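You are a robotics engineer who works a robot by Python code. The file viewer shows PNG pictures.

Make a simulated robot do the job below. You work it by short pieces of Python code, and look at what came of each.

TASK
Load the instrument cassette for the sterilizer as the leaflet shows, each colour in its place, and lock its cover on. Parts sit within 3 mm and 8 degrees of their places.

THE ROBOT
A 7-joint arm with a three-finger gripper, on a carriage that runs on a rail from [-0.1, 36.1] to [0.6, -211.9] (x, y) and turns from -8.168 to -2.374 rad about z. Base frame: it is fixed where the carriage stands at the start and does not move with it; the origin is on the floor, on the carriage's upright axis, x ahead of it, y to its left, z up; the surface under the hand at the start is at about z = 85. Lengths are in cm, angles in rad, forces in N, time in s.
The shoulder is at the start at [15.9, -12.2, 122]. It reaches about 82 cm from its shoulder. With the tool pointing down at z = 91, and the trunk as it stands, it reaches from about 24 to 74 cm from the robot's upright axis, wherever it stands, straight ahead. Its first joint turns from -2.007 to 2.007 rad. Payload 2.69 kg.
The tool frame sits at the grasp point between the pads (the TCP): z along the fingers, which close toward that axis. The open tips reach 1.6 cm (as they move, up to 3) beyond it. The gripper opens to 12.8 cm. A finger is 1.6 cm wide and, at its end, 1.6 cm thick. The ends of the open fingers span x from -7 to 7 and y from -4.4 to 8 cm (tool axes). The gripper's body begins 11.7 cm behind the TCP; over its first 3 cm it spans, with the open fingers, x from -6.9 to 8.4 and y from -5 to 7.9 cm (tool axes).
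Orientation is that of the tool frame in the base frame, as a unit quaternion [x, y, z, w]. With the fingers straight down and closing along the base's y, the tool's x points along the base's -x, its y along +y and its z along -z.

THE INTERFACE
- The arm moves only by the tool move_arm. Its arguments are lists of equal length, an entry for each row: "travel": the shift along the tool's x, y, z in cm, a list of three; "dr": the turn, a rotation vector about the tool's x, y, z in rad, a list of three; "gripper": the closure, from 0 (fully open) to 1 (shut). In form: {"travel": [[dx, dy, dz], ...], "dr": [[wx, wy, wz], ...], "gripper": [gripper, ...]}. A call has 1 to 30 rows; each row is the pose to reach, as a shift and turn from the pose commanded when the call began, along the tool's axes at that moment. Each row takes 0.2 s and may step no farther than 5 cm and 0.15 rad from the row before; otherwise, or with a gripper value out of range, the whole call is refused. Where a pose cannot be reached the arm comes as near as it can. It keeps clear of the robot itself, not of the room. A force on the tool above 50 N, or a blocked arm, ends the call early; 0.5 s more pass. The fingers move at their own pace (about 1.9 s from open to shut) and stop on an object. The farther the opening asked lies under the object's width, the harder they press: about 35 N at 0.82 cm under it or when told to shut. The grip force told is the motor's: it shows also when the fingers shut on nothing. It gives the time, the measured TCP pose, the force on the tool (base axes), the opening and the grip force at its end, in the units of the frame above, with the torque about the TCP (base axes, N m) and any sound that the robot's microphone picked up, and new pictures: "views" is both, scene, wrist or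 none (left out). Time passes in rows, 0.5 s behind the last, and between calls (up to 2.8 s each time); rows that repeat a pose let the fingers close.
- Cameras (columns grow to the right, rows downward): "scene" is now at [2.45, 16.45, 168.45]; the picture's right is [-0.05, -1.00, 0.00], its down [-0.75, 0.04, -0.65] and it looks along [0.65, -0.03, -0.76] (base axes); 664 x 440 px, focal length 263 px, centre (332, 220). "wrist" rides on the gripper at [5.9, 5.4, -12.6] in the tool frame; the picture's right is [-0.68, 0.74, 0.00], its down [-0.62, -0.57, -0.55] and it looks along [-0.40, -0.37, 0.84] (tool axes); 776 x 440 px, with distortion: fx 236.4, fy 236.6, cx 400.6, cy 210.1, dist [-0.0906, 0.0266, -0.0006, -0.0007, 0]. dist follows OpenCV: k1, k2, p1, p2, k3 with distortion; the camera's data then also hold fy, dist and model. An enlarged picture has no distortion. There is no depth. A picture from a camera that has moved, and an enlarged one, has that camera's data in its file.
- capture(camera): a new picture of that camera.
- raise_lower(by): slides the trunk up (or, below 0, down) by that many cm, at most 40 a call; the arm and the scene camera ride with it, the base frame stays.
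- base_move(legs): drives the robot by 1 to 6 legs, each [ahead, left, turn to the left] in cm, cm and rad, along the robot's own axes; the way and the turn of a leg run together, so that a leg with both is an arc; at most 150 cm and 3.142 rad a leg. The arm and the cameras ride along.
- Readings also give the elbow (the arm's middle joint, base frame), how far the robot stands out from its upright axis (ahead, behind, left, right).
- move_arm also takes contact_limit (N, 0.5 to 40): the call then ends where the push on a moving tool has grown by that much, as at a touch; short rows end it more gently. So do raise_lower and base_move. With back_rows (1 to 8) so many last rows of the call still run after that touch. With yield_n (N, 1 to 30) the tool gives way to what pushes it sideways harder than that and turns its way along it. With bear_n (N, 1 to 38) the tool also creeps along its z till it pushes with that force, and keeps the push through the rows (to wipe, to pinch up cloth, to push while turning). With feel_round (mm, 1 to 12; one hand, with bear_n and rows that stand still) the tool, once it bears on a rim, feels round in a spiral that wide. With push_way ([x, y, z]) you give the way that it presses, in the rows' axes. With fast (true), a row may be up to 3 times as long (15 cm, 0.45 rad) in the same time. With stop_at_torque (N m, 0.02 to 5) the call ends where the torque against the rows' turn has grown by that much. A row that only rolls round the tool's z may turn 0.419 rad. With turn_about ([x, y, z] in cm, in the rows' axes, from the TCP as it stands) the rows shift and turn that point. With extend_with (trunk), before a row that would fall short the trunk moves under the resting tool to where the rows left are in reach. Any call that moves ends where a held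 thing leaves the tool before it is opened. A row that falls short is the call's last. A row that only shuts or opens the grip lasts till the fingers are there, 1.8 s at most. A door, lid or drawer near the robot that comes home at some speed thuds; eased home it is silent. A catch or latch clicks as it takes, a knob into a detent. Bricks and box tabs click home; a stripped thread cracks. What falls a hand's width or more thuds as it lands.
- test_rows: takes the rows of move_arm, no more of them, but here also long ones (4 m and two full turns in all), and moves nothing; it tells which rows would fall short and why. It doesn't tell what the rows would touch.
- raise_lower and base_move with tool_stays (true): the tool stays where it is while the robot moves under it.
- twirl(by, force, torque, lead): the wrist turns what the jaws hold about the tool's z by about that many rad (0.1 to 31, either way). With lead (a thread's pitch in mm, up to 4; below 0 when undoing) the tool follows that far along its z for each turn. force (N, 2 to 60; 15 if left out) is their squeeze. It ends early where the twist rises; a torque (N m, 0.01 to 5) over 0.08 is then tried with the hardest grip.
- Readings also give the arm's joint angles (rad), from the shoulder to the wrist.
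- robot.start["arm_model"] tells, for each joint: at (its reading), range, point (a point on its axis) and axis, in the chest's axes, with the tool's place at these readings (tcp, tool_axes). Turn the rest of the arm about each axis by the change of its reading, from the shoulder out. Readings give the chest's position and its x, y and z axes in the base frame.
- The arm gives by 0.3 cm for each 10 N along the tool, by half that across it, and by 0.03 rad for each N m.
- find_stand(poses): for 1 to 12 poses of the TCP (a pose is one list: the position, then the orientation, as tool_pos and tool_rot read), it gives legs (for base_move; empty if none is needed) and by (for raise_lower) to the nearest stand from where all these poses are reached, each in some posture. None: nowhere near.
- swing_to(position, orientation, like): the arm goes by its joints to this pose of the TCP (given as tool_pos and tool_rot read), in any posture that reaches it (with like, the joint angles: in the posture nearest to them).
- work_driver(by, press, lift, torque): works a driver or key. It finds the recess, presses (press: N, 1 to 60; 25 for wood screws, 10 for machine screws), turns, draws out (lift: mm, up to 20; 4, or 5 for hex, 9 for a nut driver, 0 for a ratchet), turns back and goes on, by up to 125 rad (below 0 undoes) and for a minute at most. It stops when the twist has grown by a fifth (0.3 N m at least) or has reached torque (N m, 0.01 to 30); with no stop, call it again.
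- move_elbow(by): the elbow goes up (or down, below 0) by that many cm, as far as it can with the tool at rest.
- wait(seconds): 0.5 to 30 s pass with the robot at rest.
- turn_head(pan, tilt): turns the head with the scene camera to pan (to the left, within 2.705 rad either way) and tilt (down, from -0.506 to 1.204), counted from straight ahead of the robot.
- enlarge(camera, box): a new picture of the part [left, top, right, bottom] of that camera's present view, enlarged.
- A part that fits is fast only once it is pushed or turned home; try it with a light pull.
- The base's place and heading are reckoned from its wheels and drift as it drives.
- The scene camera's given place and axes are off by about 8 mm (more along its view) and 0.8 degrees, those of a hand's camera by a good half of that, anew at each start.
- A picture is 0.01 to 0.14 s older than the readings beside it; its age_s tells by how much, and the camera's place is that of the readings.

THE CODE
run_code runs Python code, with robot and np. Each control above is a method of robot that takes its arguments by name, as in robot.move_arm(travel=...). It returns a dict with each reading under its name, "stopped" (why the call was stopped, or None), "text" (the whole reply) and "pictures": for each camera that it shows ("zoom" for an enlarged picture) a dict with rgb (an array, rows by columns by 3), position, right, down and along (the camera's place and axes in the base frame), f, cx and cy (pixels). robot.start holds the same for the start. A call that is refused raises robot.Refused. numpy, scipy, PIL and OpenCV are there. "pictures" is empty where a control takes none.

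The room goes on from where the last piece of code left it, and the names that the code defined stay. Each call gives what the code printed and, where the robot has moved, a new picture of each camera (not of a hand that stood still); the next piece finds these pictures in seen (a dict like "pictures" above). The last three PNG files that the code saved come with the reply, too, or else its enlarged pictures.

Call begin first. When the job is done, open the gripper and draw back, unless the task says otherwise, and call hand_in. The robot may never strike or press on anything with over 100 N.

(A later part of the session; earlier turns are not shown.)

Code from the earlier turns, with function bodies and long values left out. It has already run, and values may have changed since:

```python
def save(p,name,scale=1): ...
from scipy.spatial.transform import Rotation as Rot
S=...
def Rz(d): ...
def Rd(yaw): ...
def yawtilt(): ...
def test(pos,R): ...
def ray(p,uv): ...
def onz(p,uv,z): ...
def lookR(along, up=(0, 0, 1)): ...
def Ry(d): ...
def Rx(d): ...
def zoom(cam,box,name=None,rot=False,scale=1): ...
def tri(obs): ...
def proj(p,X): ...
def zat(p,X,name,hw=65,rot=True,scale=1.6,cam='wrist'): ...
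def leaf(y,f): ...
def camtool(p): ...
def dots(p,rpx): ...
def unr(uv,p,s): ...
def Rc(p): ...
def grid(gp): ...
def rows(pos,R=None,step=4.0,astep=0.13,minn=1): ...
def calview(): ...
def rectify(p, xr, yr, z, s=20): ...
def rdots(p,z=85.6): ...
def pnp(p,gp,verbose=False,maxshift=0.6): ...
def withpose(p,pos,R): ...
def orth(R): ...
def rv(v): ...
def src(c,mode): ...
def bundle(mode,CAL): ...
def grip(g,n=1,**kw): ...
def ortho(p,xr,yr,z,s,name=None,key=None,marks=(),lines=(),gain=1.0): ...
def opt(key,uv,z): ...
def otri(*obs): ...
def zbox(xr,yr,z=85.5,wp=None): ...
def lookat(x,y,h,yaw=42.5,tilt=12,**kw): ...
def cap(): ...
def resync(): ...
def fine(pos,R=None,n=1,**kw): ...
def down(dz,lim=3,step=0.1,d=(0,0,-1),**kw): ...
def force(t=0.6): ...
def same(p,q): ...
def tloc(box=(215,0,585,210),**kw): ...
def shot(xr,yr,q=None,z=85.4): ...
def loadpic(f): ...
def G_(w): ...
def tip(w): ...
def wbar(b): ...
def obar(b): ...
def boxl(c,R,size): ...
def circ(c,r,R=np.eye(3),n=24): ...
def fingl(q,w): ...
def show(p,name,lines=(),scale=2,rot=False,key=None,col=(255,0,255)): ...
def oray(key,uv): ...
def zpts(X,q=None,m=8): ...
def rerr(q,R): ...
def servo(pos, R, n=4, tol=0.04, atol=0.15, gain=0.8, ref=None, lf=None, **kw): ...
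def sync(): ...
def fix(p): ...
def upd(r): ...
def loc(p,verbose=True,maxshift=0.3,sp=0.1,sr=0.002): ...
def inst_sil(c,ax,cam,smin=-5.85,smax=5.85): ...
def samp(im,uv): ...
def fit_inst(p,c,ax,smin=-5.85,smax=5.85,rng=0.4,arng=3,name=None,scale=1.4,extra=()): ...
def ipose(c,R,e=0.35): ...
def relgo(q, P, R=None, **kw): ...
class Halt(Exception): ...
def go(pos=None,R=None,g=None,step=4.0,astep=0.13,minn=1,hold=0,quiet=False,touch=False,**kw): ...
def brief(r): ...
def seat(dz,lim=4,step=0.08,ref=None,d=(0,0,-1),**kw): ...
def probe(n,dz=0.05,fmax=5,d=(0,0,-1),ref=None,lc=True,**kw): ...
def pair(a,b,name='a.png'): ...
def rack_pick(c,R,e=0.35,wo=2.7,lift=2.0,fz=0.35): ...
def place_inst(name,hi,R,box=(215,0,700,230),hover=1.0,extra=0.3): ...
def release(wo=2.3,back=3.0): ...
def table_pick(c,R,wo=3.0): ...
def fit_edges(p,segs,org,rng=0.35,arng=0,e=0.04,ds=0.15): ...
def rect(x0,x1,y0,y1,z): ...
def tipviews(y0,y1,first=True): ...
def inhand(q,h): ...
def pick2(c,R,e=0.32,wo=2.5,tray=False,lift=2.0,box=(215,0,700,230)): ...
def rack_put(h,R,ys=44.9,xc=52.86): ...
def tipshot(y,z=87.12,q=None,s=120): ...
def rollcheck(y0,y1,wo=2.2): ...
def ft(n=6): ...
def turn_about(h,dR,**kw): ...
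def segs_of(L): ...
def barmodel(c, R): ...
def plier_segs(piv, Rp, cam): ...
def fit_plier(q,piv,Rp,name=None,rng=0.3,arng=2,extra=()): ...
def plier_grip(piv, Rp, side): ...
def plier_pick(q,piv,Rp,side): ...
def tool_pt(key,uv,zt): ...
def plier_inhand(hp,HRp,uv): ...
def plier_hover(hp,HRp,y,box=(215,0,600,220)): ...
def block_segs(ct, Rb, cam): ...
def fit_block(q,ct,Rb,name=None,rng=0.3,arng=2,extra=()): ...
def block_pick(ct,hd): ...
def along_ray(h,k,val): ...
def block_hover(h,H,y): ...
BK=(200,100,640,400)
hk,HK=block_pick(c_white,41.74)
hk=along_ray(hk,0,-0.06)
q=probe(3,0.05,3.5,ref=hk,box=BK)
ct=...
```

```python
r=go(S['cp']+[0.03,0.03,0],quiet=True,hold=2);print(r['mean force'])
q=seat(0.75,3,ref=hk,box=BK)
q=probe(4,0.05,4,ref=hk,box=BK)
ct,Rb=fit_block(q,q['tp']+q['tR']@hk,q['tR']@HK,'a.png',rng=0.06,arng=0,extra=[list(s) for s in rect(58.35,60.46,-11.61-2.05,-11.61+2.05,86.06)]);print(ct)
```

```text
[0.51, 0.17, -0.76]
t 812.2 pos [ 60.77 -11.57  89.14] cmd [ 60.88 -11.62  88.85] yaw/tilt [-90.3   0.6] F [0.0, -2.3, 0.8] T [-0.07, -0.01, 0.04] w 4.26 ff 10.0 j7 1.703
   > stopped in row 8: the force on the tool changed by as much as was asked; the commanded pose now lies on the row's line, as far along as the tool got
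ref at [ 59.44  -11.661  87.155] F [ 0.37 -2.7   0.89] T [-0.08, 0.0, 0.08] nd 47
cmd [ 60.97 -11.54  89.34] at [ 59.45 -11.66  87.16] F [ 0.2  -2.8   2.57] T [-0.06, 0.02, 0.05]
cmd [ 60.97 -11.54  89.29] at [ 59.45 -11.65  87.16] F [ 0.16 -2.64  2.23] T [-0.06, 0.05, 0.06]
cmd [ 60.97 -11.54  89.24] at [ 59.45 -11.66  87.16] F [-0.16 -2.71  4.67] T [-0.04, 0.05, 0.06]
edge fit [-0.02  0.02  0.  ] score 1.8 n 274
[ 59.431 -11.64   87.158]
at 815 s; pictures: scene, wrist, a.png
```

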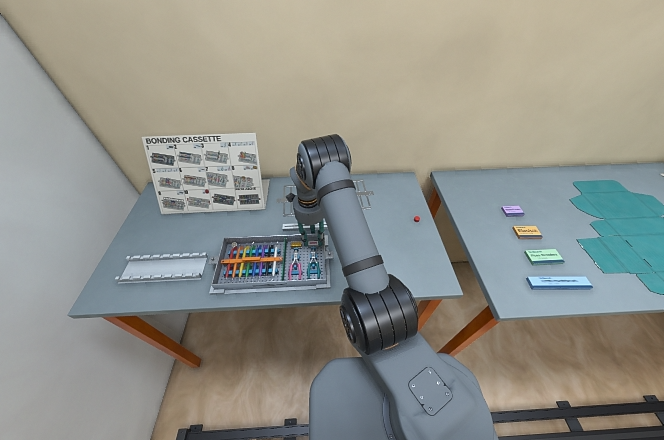

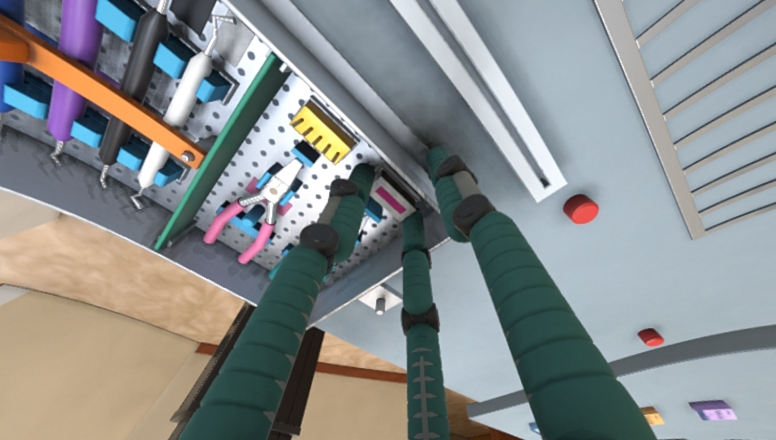

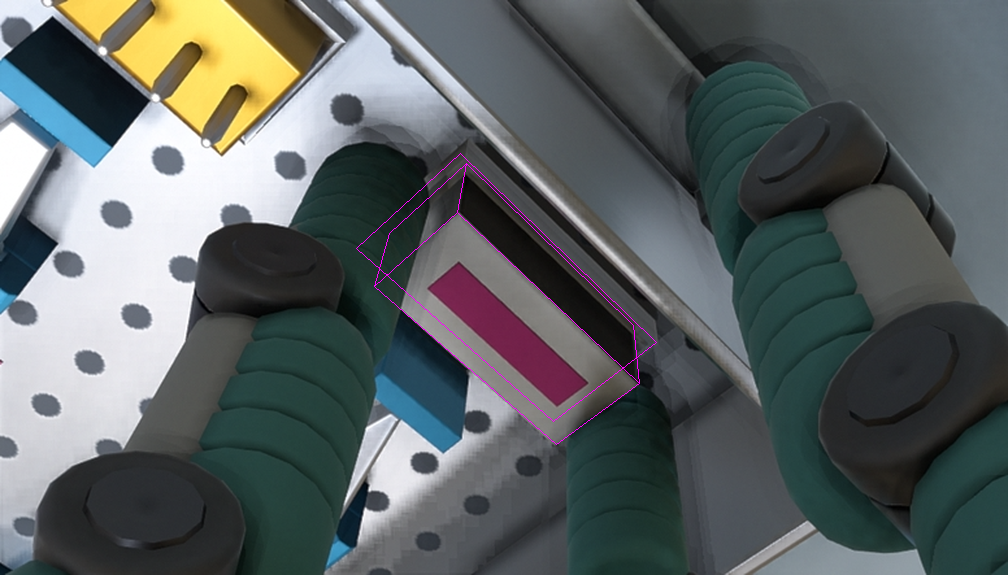

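```python
r=go(S['cp']+[0,-0.08,0.1],quiet=True,hold=2);print(r['mean force'])
r=grip(G_(4.6),3);brief(r)
r=go(S['cp']+[0,0,2.0],step=0.2,contact_limit=3)
r=go(S['cp']+[0,0,4.5],step=0.5,contact_limit=4)
q=tloc(box=BK,verbose=False);ct,Rb=fit_block(q,[59.41,-11.61,87.0],Rz(90),'a.png',rng=0.15,arng=2);print(ct,np.degrees(np.arctan2(Rb[1,0],Rb[0,0])))
```

```text
[0.25, -0.8, 1.93]
t 816.9 pos [ 60.68 -11.58  89.24] cmd [ 60.97 -11.62  89.34] yaw/tilt [-90.2   0.5] F [-0.05, -0.07, 0.68] T [-0.02, -0.03, 0.01] w 4.53 ff 0.0 j7 1.7
t 819.4 pos [ 60.78 -11.77  91.18] cmd [ 60.97 -11.62  91.34] yaw/tilt [-90.2   0.5] F [-0.3, 0.1, 0.0] T [0.02, -0.05, -0.01] w 4.53 ff 0.1 j7 1.688
t 821.9 pos [ 60.66 -11.71  95.5 ] cmd [ 60.97 -11.62  95.84] yaw/tilt [-90.2   0.5] F [-0.1, -0.3, -0.3] T [-0.01, 0.03, 0.01] w 4.53 ff 0.2 j7 1.653
edge fit [-0.05 -0.07 -0.83] score 1.95 n 268
[ 59.364 -11.677  87.   ] 89.1686785432233
at 822 s; pictures: scene, wrist, a.png
```

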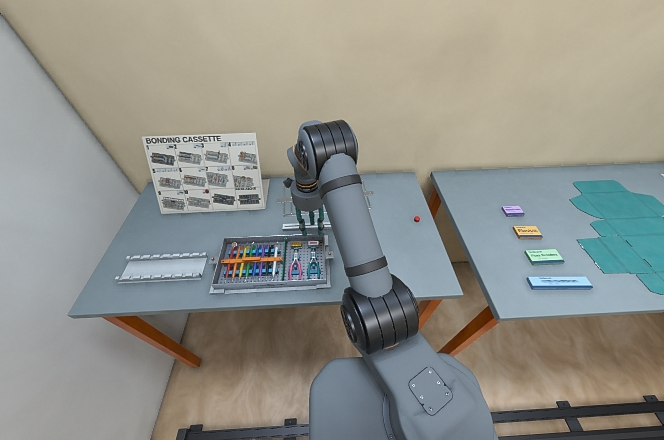

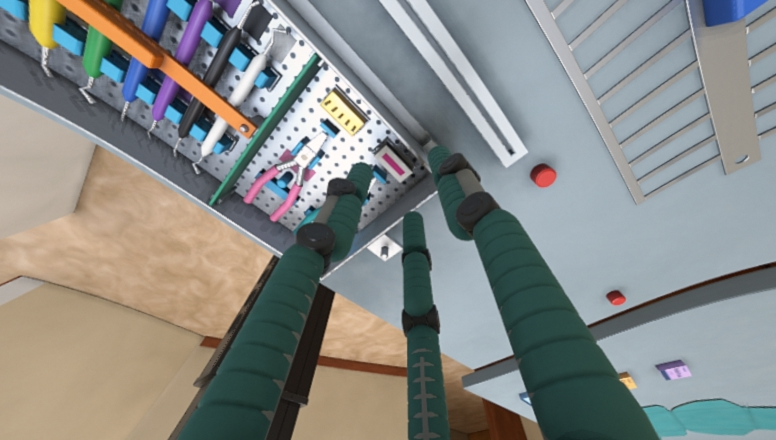

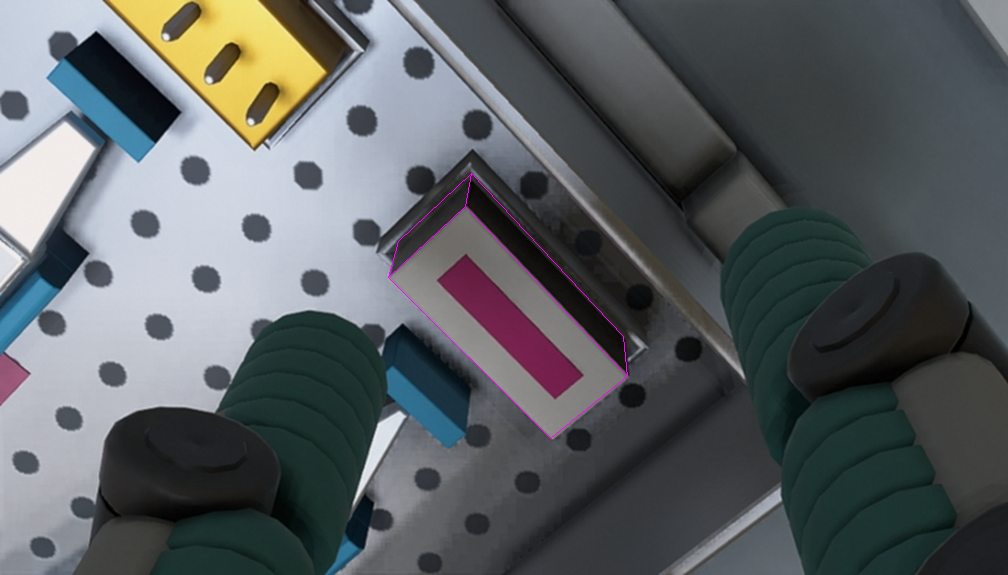

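```python
q1=q
pA=shot((50,56),(-20,-14.5),q1,z=89.1);ortho(pA,(50.5,55.5),(-19.5,-14.5),89.1,120,'a.png',key='A')
r=go(S['cp']+[0,0,3],quiet=True)
r=go([56,-9,99],Rd(0),g=G_(9),quiet=True,hold=2)
q2=tloc(box=BK);
ct,Rb=fit_block(q2,[59.41,-11.61,87.0],Rz(90),'b.png',rng=0.15,arng=2);print(ct,np.degrees(np.arctan2(Rb[1,0],Rb[0,0])))
pB=shot((50,56),(-20,-14.5),q2,z=89.1);ortho(pB,(50.5,55.5),(-19.5,-14.5),89.1,120,'c.png',key='B')
```

```text
loc n 37 32 med 0.011 tp [55.624 -9.02  98.892] dpos [-0.062 -0.031  0.034] drot [-0.05  0.05  0.17]
edge fit [ 0.12 -0.06 -0.42] score 1.96 n 268
[ 59.527 -11.673  87.   ] 89.58325175489931
at 826 s; pictures: scene, wrist, a.png, b.png, c.png
```

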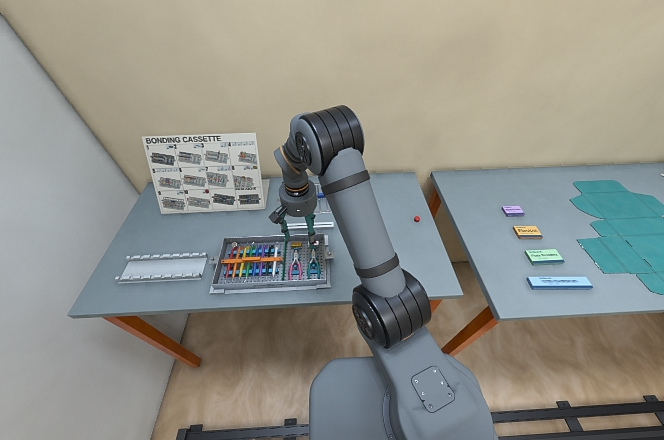

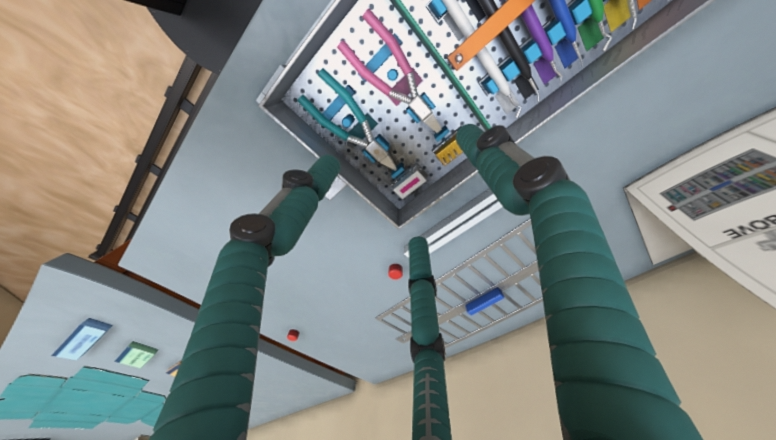

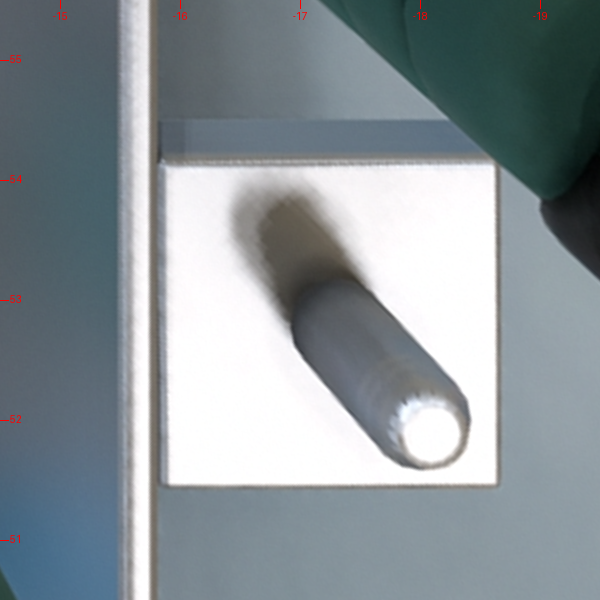

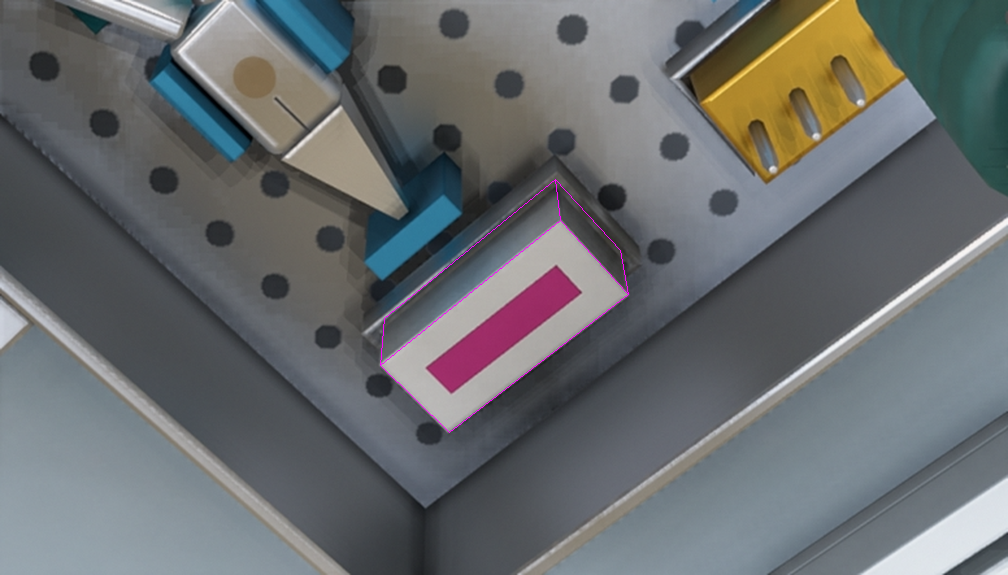

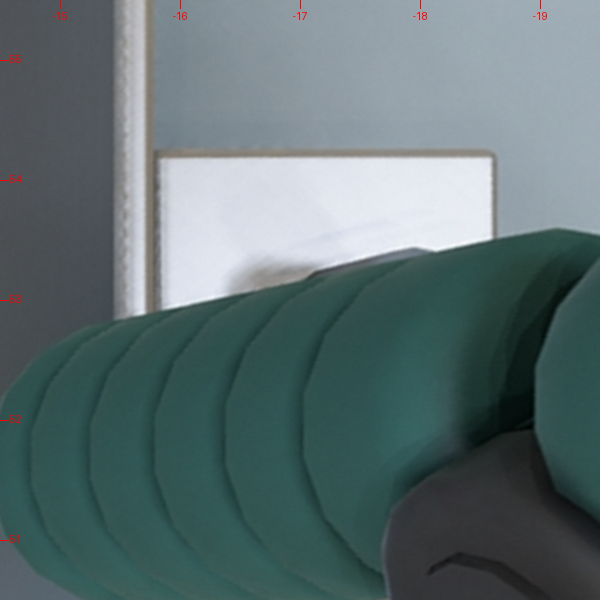

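```python
def top_segs(ct,Rb):
    P=lambda a,b,z=0:np.array(ct)+Rb@[a*1.8,b*0.8,z];C=[(1,1),(1,-1),(-1,-1),(-1,1)]
    return [(P(*C[i]),P(*C[(i+1)%4])) for i in range(4)]
VB={'g':[],'w':[]}
def blockviews(q,names=None):
    for k,y in (('g',-5.47),('w',-11.61)):
        ct=np.array([59.41,y,87.0]);Rb=Rz(90)
        p=zpts([ct+Rb@[a,b,z] for a in(-3,3) for b in(-2,2) for z in(0,-1.6)],q,m=8)
        v,L=fit_edges(p,top_segs(ct,Rb),ct,rng=0.25,arng=1.5,ds=0.08)
        VB[k].append((p,ct+[v[0],v[1],0],v[2]))
        if names: show(p,names[k],L,scale=1.3)
        print(k,p['position'],ct+[v[0],v[1],0],v[2])
blockviews(q2)
r=go([52,-9,99],Rd(0),g=G_(12),quiet=True,hold=2)
q3=tloc(box=BK);blockviews(q3,{'g':'a.png','w':'b.png'})
pB=shot((50,56),(-20,-14.5),q3,z=89.1);ortho(pB,(50.5,55.5),(-19.5,-14.5),89.1,120,'c.png',key='B')
```

```text
edge fit [ 0.13 -0.   -0.9 ] score 1.75 n 127
g [ 49.96   -4.036 111.075] [59.539 -5.474 87.   ] -0.9006243039432398
edge fit [ 0.11 -0.07 -0.67] score 2.58 n 128
w [ 49.96   -4.036 111.075] [ 59.517 -11.677  87.   ] -0.6745323305958606
loc n 49 43 med 0.012 tp [51.75  -9.186 98.812] dpos [-0.098  0.098 -0.135] drot [-0.01  0.01  0.1 ]
edge fit [ 0.15  0.01 -0.87] score 2.41 n 127
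g [ 46.071  -4.218 110.995] [59.559 -5.456 87.   ] -0.8653644040892269
edge fit [ 0.13 -0.06 -0.63] score 2.33 n 128
w [ 46.071  -4.218 110.995] [ 59.541 -11.674  87.   ] -0.6279570006711601
at 827 s; pictures: scene, wrist, a.png, b.png, c.png
```

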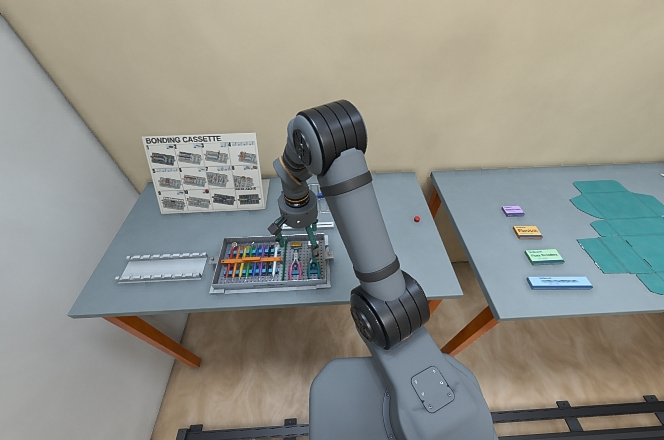

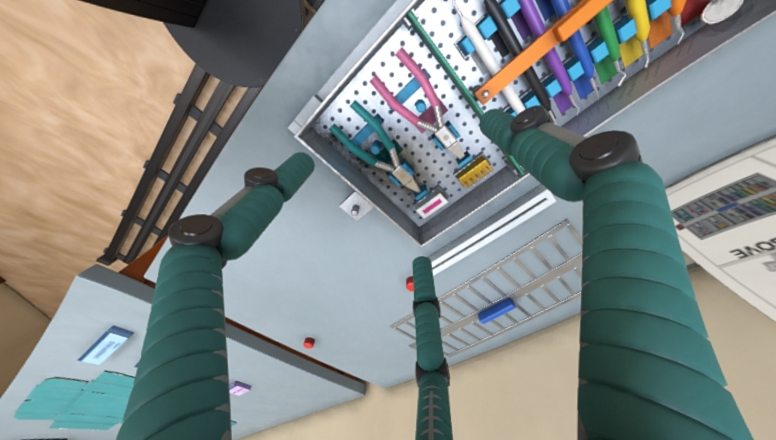

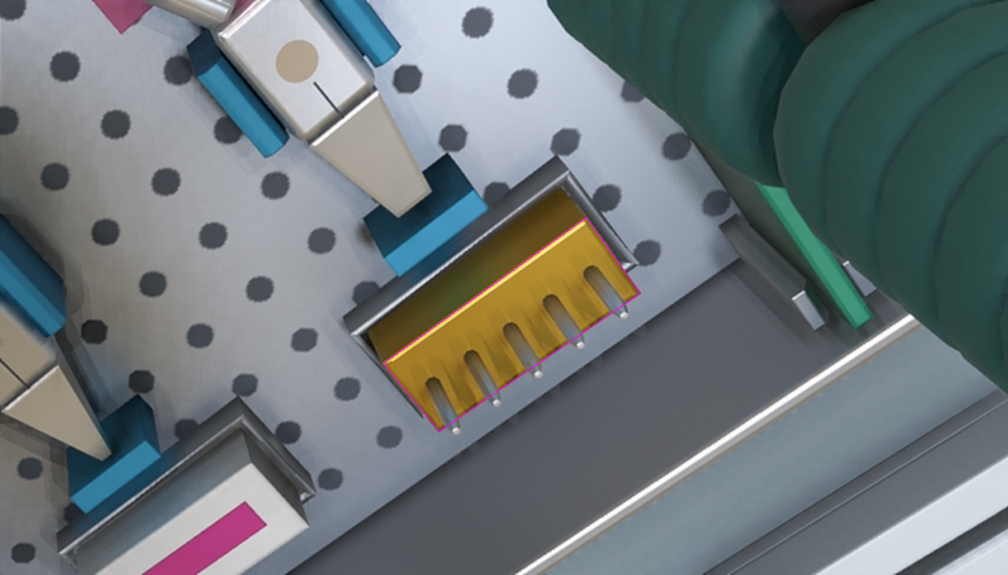

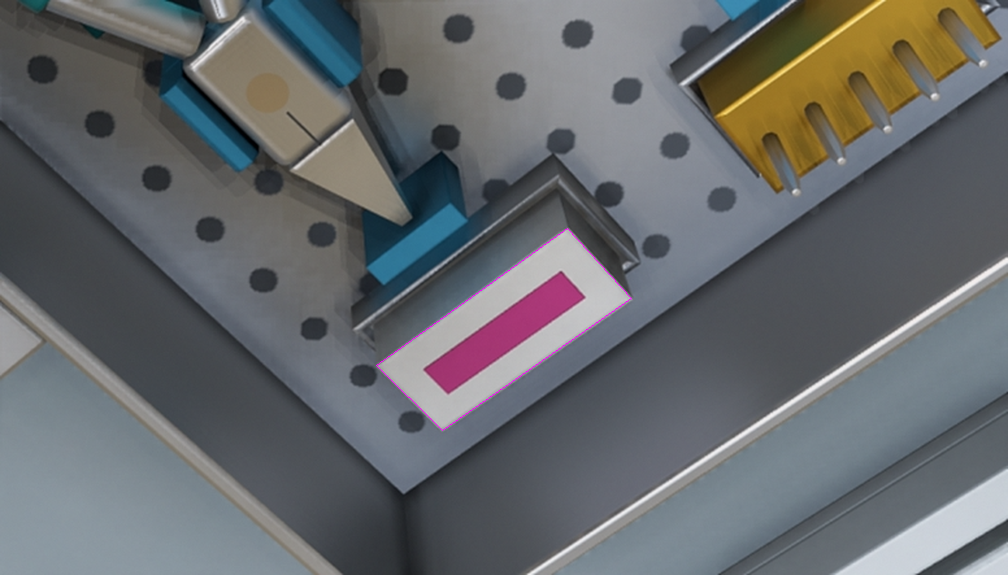

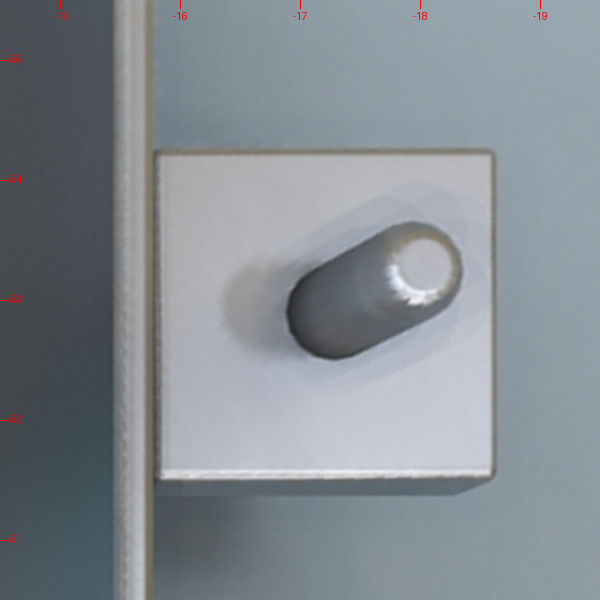

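```python
print('pin top',otri(('A',(432,432)),('B',(425,263))))
print('pin base',opt('A',(338,324),89.1),opt('B',(333,312),89.1))
R=Rd(-90);w=5.6;rr=w/2+0.8
F1=np.array([59.41,-11.45,87.15])
P=F1-R@np.array([0.866*rr,-0.5*rr,tip(w)]);print(P,[np.round(P+R@np.array(a),2) for a in ([-0.866*rr,-0.5*rr,tip(w)],[0,rr,tip(w)])])
r=go(P+[0,0,8],R,g=G_(w),quiet=True,hold=1)
r=go(P+[0,0,3.5],R,step=1.5,quiet=True,hold=1)
q=servo(P+[0,0,3.5],R,n=2,tol=0.08,atol=0.5,box=BK)
r=go(S['cp']-[0,0,2.8],step=0.3,contact_limit=2.5,quiet=True)
q=tloc(box=BK);show(same(fix(zoom('wrist',(300,110,500,260))),q),'a.png',scale=1.3)
```

```text
pin top (array([ 52.88, -17.23,  90.41]), array([0.01, 0.01]))
pin base [ 52.8   -17.317  89.1  ] [ 52.9   -17.275  89.1  ]
[ 61.21  -14.568  90.177] [array([ 59.41, -17.69,  87.15]), array([ 64.81, -14.57,  87.15])]
  servo 0 err [-0.418 -0.062 -0.121] rot [0.22 0.13 0.07] nd 51
  servo 1 err [-0.038  0.052 -0.105] rot [0.19 0.11 0.09] nd 52
loc n 52 48 med 0.01 tp [ 61.204 -14.51   90.804] dpos [-0.298 -0.01   0.01 ] drot [0.08 0.03 0.11]
at 834 s; pictures: scene, wrist, a.png
```

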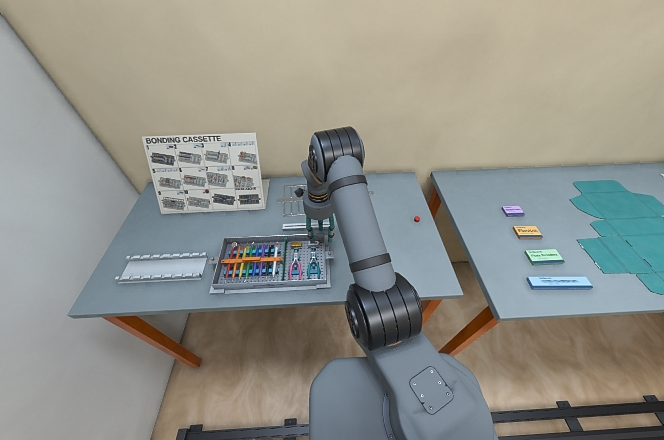

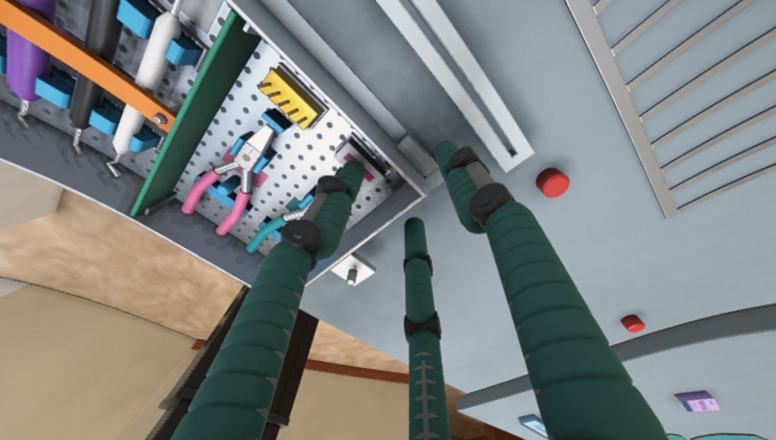

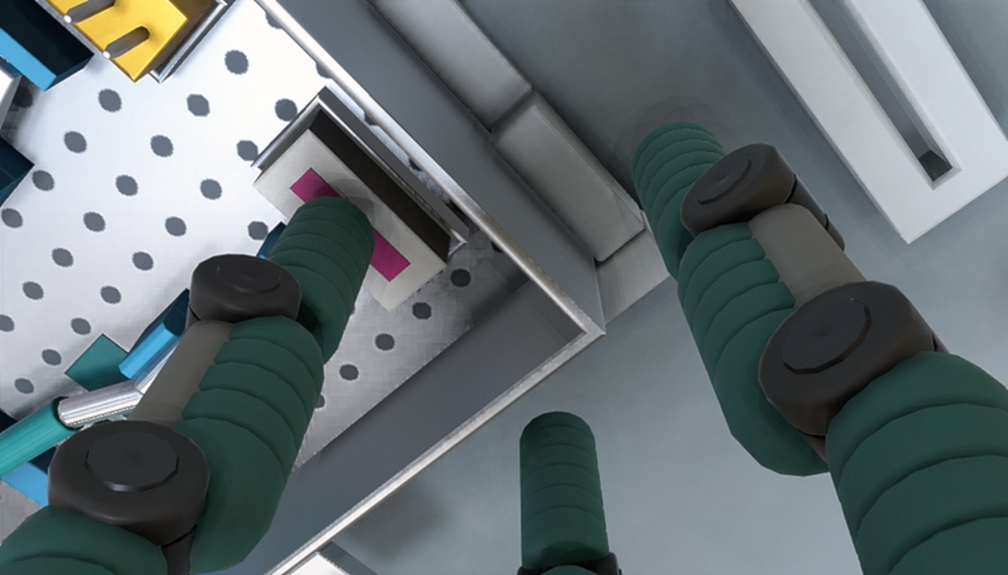

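```python
fr=np.array([0.866*rr,-0.5*rr,tip(w)])
q=seat(1.0,2.5,ref=fr,box=BK)
q=probe(8,0.08,10,ref=fr,box=BK)
r=go(S['cp']+[0,0,1.5],step=0.4,quiet=True)
r=go(S['cp']+[0,0,6],step=1,quiet=True,hold=1)
q=tloc(box=BK,verbose=False);ct,Rb=fit_block(q,[59.41,-11.61,87.0],Rz(90),'a.png',rng=0.15,arng=2);print(ct)
```

```text
t 837.3 pos [ 61.18 -14.62  89.96] cmd [ 61.54 -14.52  89.97] yaw/tilt [-90.    0.2] F [-0.2, -0.7, 0.9] T [0.04, 0.0, 0.02] w 5.63 ff 0.1 j7 1.625
   > stopped in row 13: the force on the tool changed by as much as was asked; the commanded pose now lies on the row's line, as far along as the tool got
ref at [ 59.378 -11.434  87.116] F [0.16 0.02 0.93] T [-0.01, -0.02, -0.01] nd 49
cmd [ 61.35 -14.61  90.11] at [ 59.38 -11.43  87.1 ] F [ 0.59 -0.23  2.23] T [0.09, 0.06, -0.01]
cmd [ 61.35 -14.61  90.03] at [ 59.37 -11.42  87.09] F [ 0.64 -0.34  4.72] T [0.18, 0.1, -0.03]
cmd [ 61.35 -14.61  89.95] at [ 59.39 -11.44  87.08] F [-0.69 -0.78  5.13] T [0.15, 0.12, 0.02]
cmd [ 61.35 -14.61  89.87] at [ 59.36 -11.4   87.06] F [-0.17 -0.12  7.04] T [0.24, 0.14, 0.0]
cmd [ 61.35 -14.61  89.79] at [ 59.37 -11.39  87.06] F [-1.14 -0.54  8.85] T [0.28, 0.24, 0.06]
cmd [ 61.35 -14.61  89.71] at [ 59.34 -11.34  87.05] F [-0.13 -0.35  8.94] T [0.35, 0.19, 0.01]
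cmd [ 61.35 -14.61  89.63] at [ 59.37 -11.4   87.05] F [-0.52  0.09 10.97] T [0.38, 0.2, 0.03]
edge fit [-0.05 -0.08  0.33] score 2.19 n 268
[ 59.362 -11.694  87.   ]
at 847 s; pictures: scene, wrist, a.png
```

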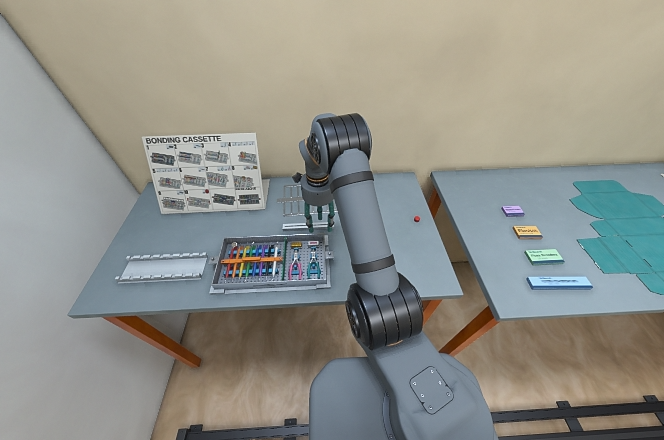

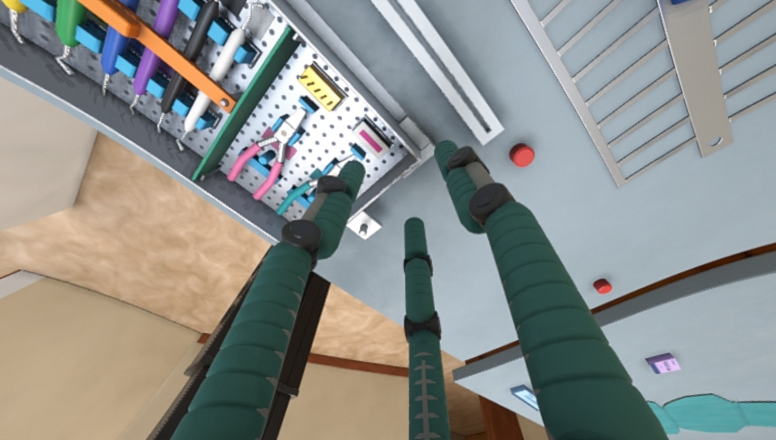

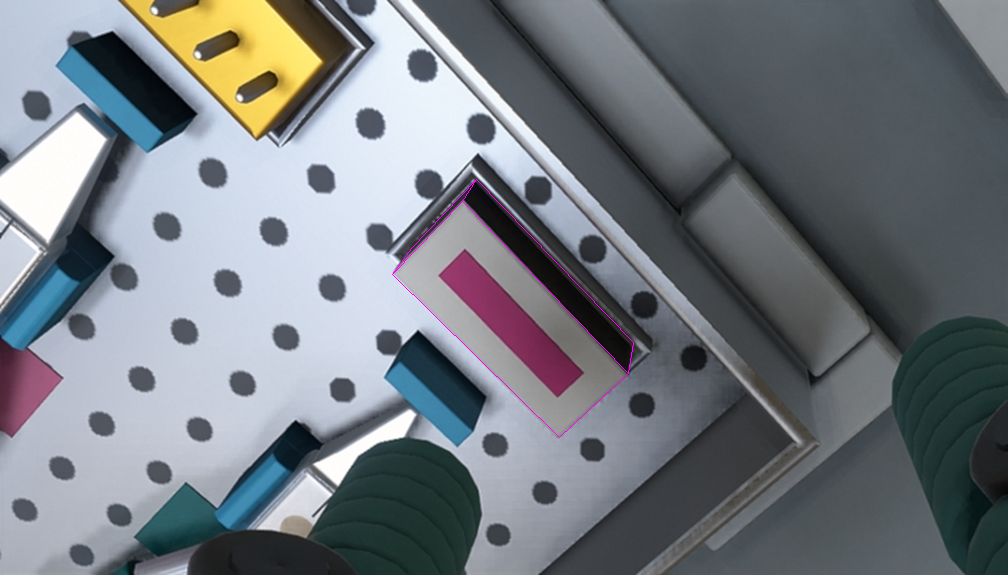

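```python
r=go([56,-6,100],Rd(-45),g=G_(12),quiet=True)
print({k:v for k,v in S['last'].items() if 'base' in k or 'chest' in k})
upd(robot.base_move(legs=[[0,15,0]],tool_stays=True));resync();q=tloc(maxshift=0.55,sp=0.5,sr=0.01)
print({k:v for k,v in S['last'].items() if 'base' in k or 'chest' in k})
r=go([56,19,100],Rd(-90),quiet=True,hold=2)
qa=tloc(box=BK);pA=shot((50,56),(19,24.5),qa,z=89.1);ia=ortho(pA,(50.5,55.5),(19.3,24.3),89.1,120,'a.png',key='A')
r=go([50,11,100],Rd(-20),quiet=True,hold=2)
qb=tloc(box=BK);pB=shot((50,56),(19,24.5),qb,z=89.1);ib=ortho(pB,(50.5,55.5),(19.3,24.3),89.1,120,'b.png',key='B')
```

```text
{'chest position': [0.06, -31.98, 121.4], 'chest axes': [[1.0, -0.0026, 0.0001], [0.0026, 1.0, -0.0001], [-0.0001, 0.0001, 1.0]]}
loc n 81 72 med 0.01 tp [55.718 -6.175 99.808] dpos [-0.157 -0.152 -0.006] drot [ 0.24 -0.13  0.16]
{'chest position': [0.08, -17.01, 121.45], 'chest axes': [[1.0, -0.0073, -0.0002], [0.0073, 1.0, 0.0], [0.0002, 0.0, 1.0]]}
loc n 91 56 med 0.014 tp [55.885 18.846 99.949] dpos [-0.211 -0.099  0.013] drot [-0.04 -0.03  0.1 ]
loc n 110 77 med 0.014 tp [ 49.813  10.859 100.078] dpos [-0.1   -0.025  0.015] drot [ 0.11 -0.05  0.15]
at 858 s; pictures: scene, wrist, a.png, b.png
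```

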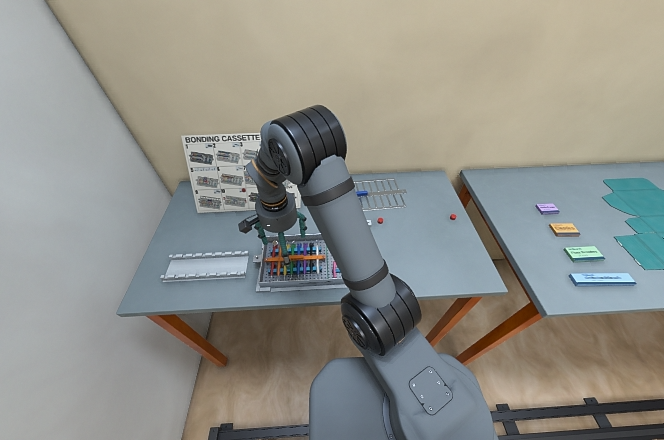

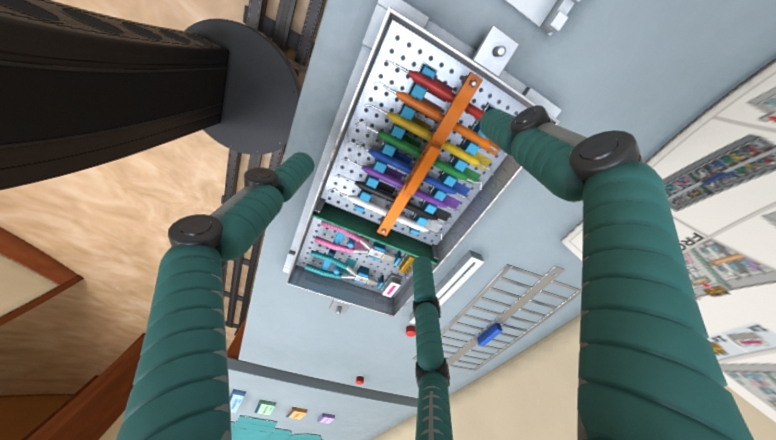

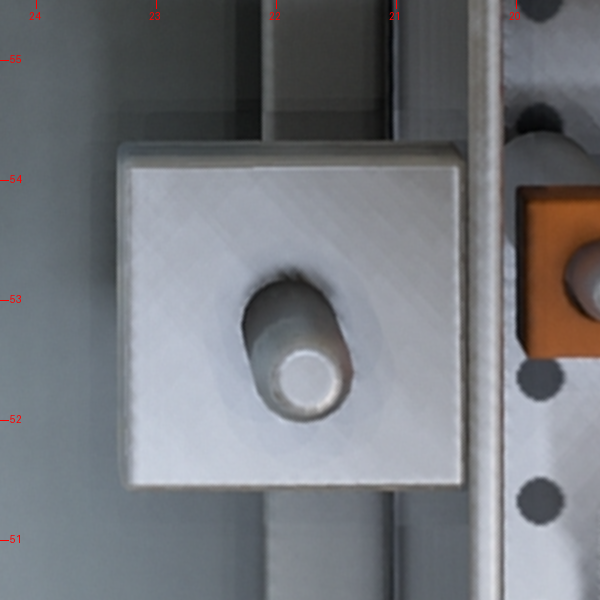

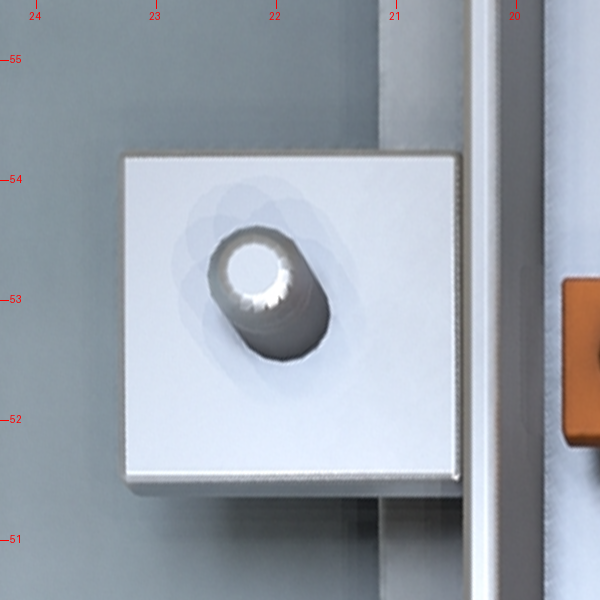

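```python
print('pin top',otri(('A',(305,379)),('B',(254,268))))
print('ear c',otri(('A',(131,168)),('B',(126,156))),otri(('A',(131,485)),('B',(126,473))))
print('pin base',opt('A',(290,327),89.1),opt('B',(284,315),89.1))
r=go([50,-3,106],Rd(-20),g=G_(12.8),quiet=True,hold=2)
qc=tloc(box=BK)
p=shot((42,64),(-19,24),qc,z=87);ortho(p,(42,64),(-19,24),87,30,'a.png')
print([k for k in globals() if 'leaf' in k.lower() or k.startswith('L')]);import os;print([f for f in os.listdir('.') if f.endswith('png')], os.getcwd())
```

```text
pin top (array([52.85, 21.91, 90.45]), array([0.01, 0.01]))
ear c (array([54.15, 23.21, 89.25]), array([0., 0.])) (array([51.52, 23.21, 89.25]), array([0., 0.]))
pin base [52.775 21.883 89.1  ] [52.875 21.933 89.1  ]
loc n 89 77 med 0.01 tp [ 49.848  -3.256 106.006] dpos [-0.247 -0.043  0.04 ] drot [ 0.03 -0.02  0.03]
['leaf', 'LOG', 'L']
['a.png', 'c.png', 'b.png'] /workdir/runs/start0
at 859 s; pictures: scene, wrist, a.png
```

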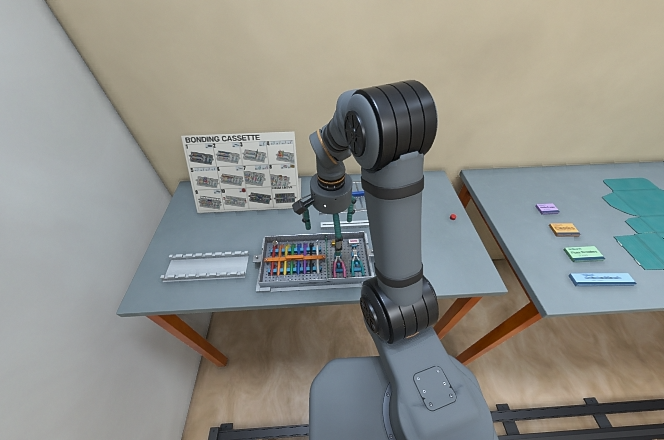

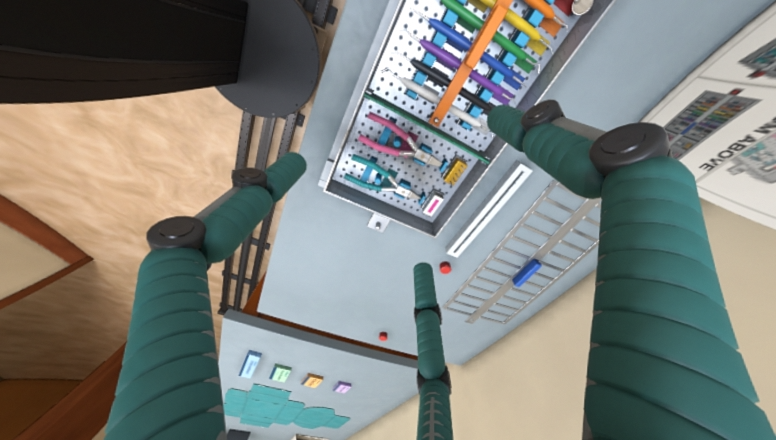

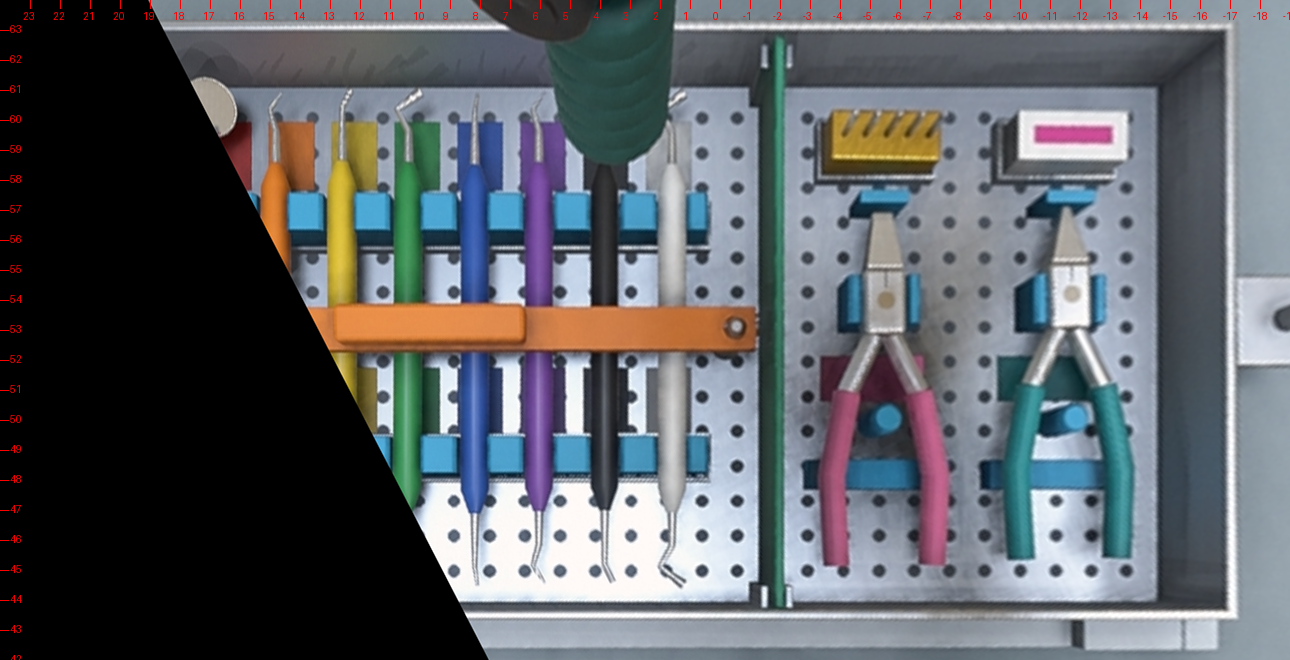

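```python
PINR=np.array([52.86,-17.24,90.43]);PINL=np.array([52.85,21.92,90.43])
print(S['last']['text'])
for yaw in(-90,90):
  for t in (0,4,8,12,16):
    R=Ry(-t)@Rd(yaw);P=np.array([85.3,-17,85.5])-R[:,2]*2.9
    o=robot.find_stand(poses=[list(P)+list(Rot.from_matrix(R).as_quat())]);print(yaw,t,o['text'][:200])
```

```text
time_s: 859.3
tool_pos: [49.77, -3.44, 105.88]
tool_rot: [0.174, 0.985, -0.001, 0.001]
force: [-0.6, 0.0, -0.4]
mean force: [-0.12, -0.61, -0.15]
ft_torque: [0.02, 0.02, 0.02]
gripper_width: 12.8
finger_force: 0.1
joint angles: [-0.264, -0.075, 0.283, 2.079, -0.241, 0.909, 0.442]
elbow: [32.01, -8.96, 147.9]
joints allow a turn about the tool's z of: [2.793, -3.665]
trunk travel left (down, up): [-83.1, 15.9]
robot x, y, heading: [-0.24, -17.21, -0.011]
stands out: [57.0, 21.8, 74.3, 215.9]
chest position: [0.05, -17.05, 121.45]
chest axes: [[1.0, -0.0074, 0.0001], [0.0074, 1.0, 0.0003], [-0.0001, -0.0003, 1.0]]
head pan, tilt: [-0.051, 0.857]
-90 0 legs: None
by: None
-90 4 legs: None
by: None
-90 8 legs: None
by: None
-90 12 legs: None
by: None
-90 16 legs: None
by: None
90 0 legs: None
by: None
90 4 legs: None
by: None
90 8 legs: None
by: None
90 12 legs: None
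by: None
90 16 legs: None
by: None
at 859 s; pictures: scene, wrist
```

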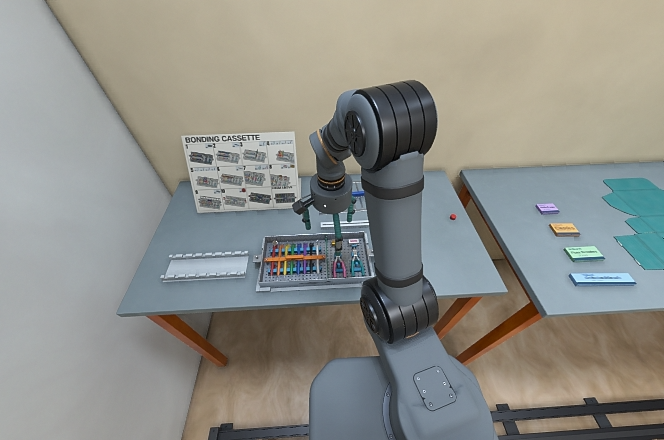

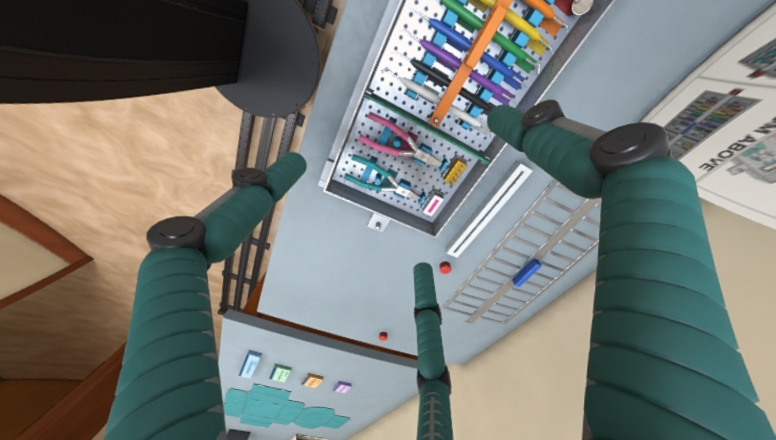

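```python
am=robot.start['arm_model'];print(am)
def reach(y,t,yaw=-90,z=85.5,lo=70,hi=95):
    R=Ry(-t)@Rd(yaw)
    for i in range(7):
        m=(lo+hi)/2;P=np.array([m,y,z])-R[:,2]*2.9
        tt,w=rows(P,R,step=8,astep=0.3);o=robot.test_rows(travel=tt,dr=w,gripper=[S['g']]*len(tt))
        if 'short' in o['text'] and 'no row' not in o['text'].lower(): hi=m
        else: lo=m
    return lo
R=Ry(-15)@Rd(-90);test(np.array([85.3,-17,85.5])-R[:,2]*2.9,R);test(np.array([70,-17,85.5])-R[:,2]*2.9,R)
```

```text
{'at': [0.88925, -0.50981, 0.29496, 1.33657, -0.57334, 1.82544, -0.95312], 'range': [[-1.95477, 1.95477], [-2.35619, 2.35619], [-0.31416, 2.70526], [0.03491, 2.56563], [-2.86234, 2.86234], [-2.86234, 2.86234], [-3.00197, 3.00197]], 'point': [[6.0, 0.0, -10.0], [15.89, -12.19, -2.0], [15.89, -12.19, 0.0], [26.77, -16.53, 26.46], [33.88, -19.37, 29.51], [48.57, -25.23, 28.55], [48.58, -25.22, 21.55]], 'axis': [[0.0, 0.0, -1.0], [0.0, 0.0, -1.0], [0.3705, 0.9289, 0.0], [0.3705, 0.9289, 0.0], [0.9271, -0.3698, -0.0606], [0.7068, 0.5013, -0.4992], [0.001, 0.0006, -1.0]], 'slides': [False, False, False, False, False, False, False], 'tcp': [48.6, -25.21, 0.55], 'tool_axes': [[-1.0, 0.0007, -0.001], [0.0007, 1.0, 0.0006], [0.001, 0.0006, -1.0]]}
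would fall short: row 6 (row 6: the arm is stretched; short by 4.7 cm and 0.14 rad; no clear posture reaches the last pose from here; it does with the tool turned by [0.0, -0.262, 0.0] rad about the base axes; with extend_with the robot looks for a place from which the rows are in reach)
every row is in reach
at 859 s; pictures: scene, wrist
```

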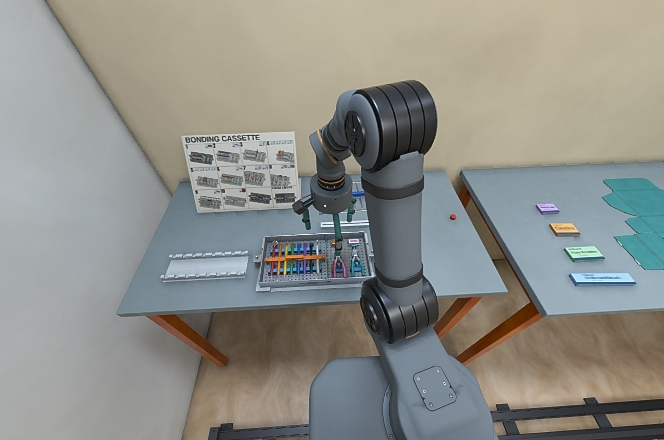

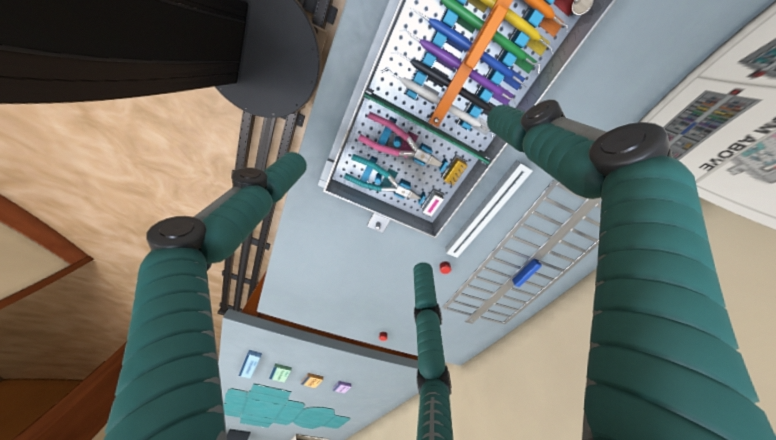

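```python
def reach(y,t,yaw=-90,z=85.5,lo=72,hi=96):
    R=Ry(-t)@Rd(yaw)
    for i in range(6):
        m=(lo+hi)/2;P=np.array([m,y,z])-R[:,2]*2.9
        tt,w=rows(P,R,step=3,astep=0.15);o=robot.test_rows(travel=tt,dr=w,gripper=[S['g']]*len(tt))
        if 'every row' in o['text']: lo=m
        else: hi=m
    return lo
for t in (0,5,10,15,20,25,30): print(t,reach(-17,t))
```

```text
0 74.25
5 76.875
10 79.5
15 82.125
20 84.75
25 87.0
30 89.25
at 859 s; pictures: scene, wrist
```

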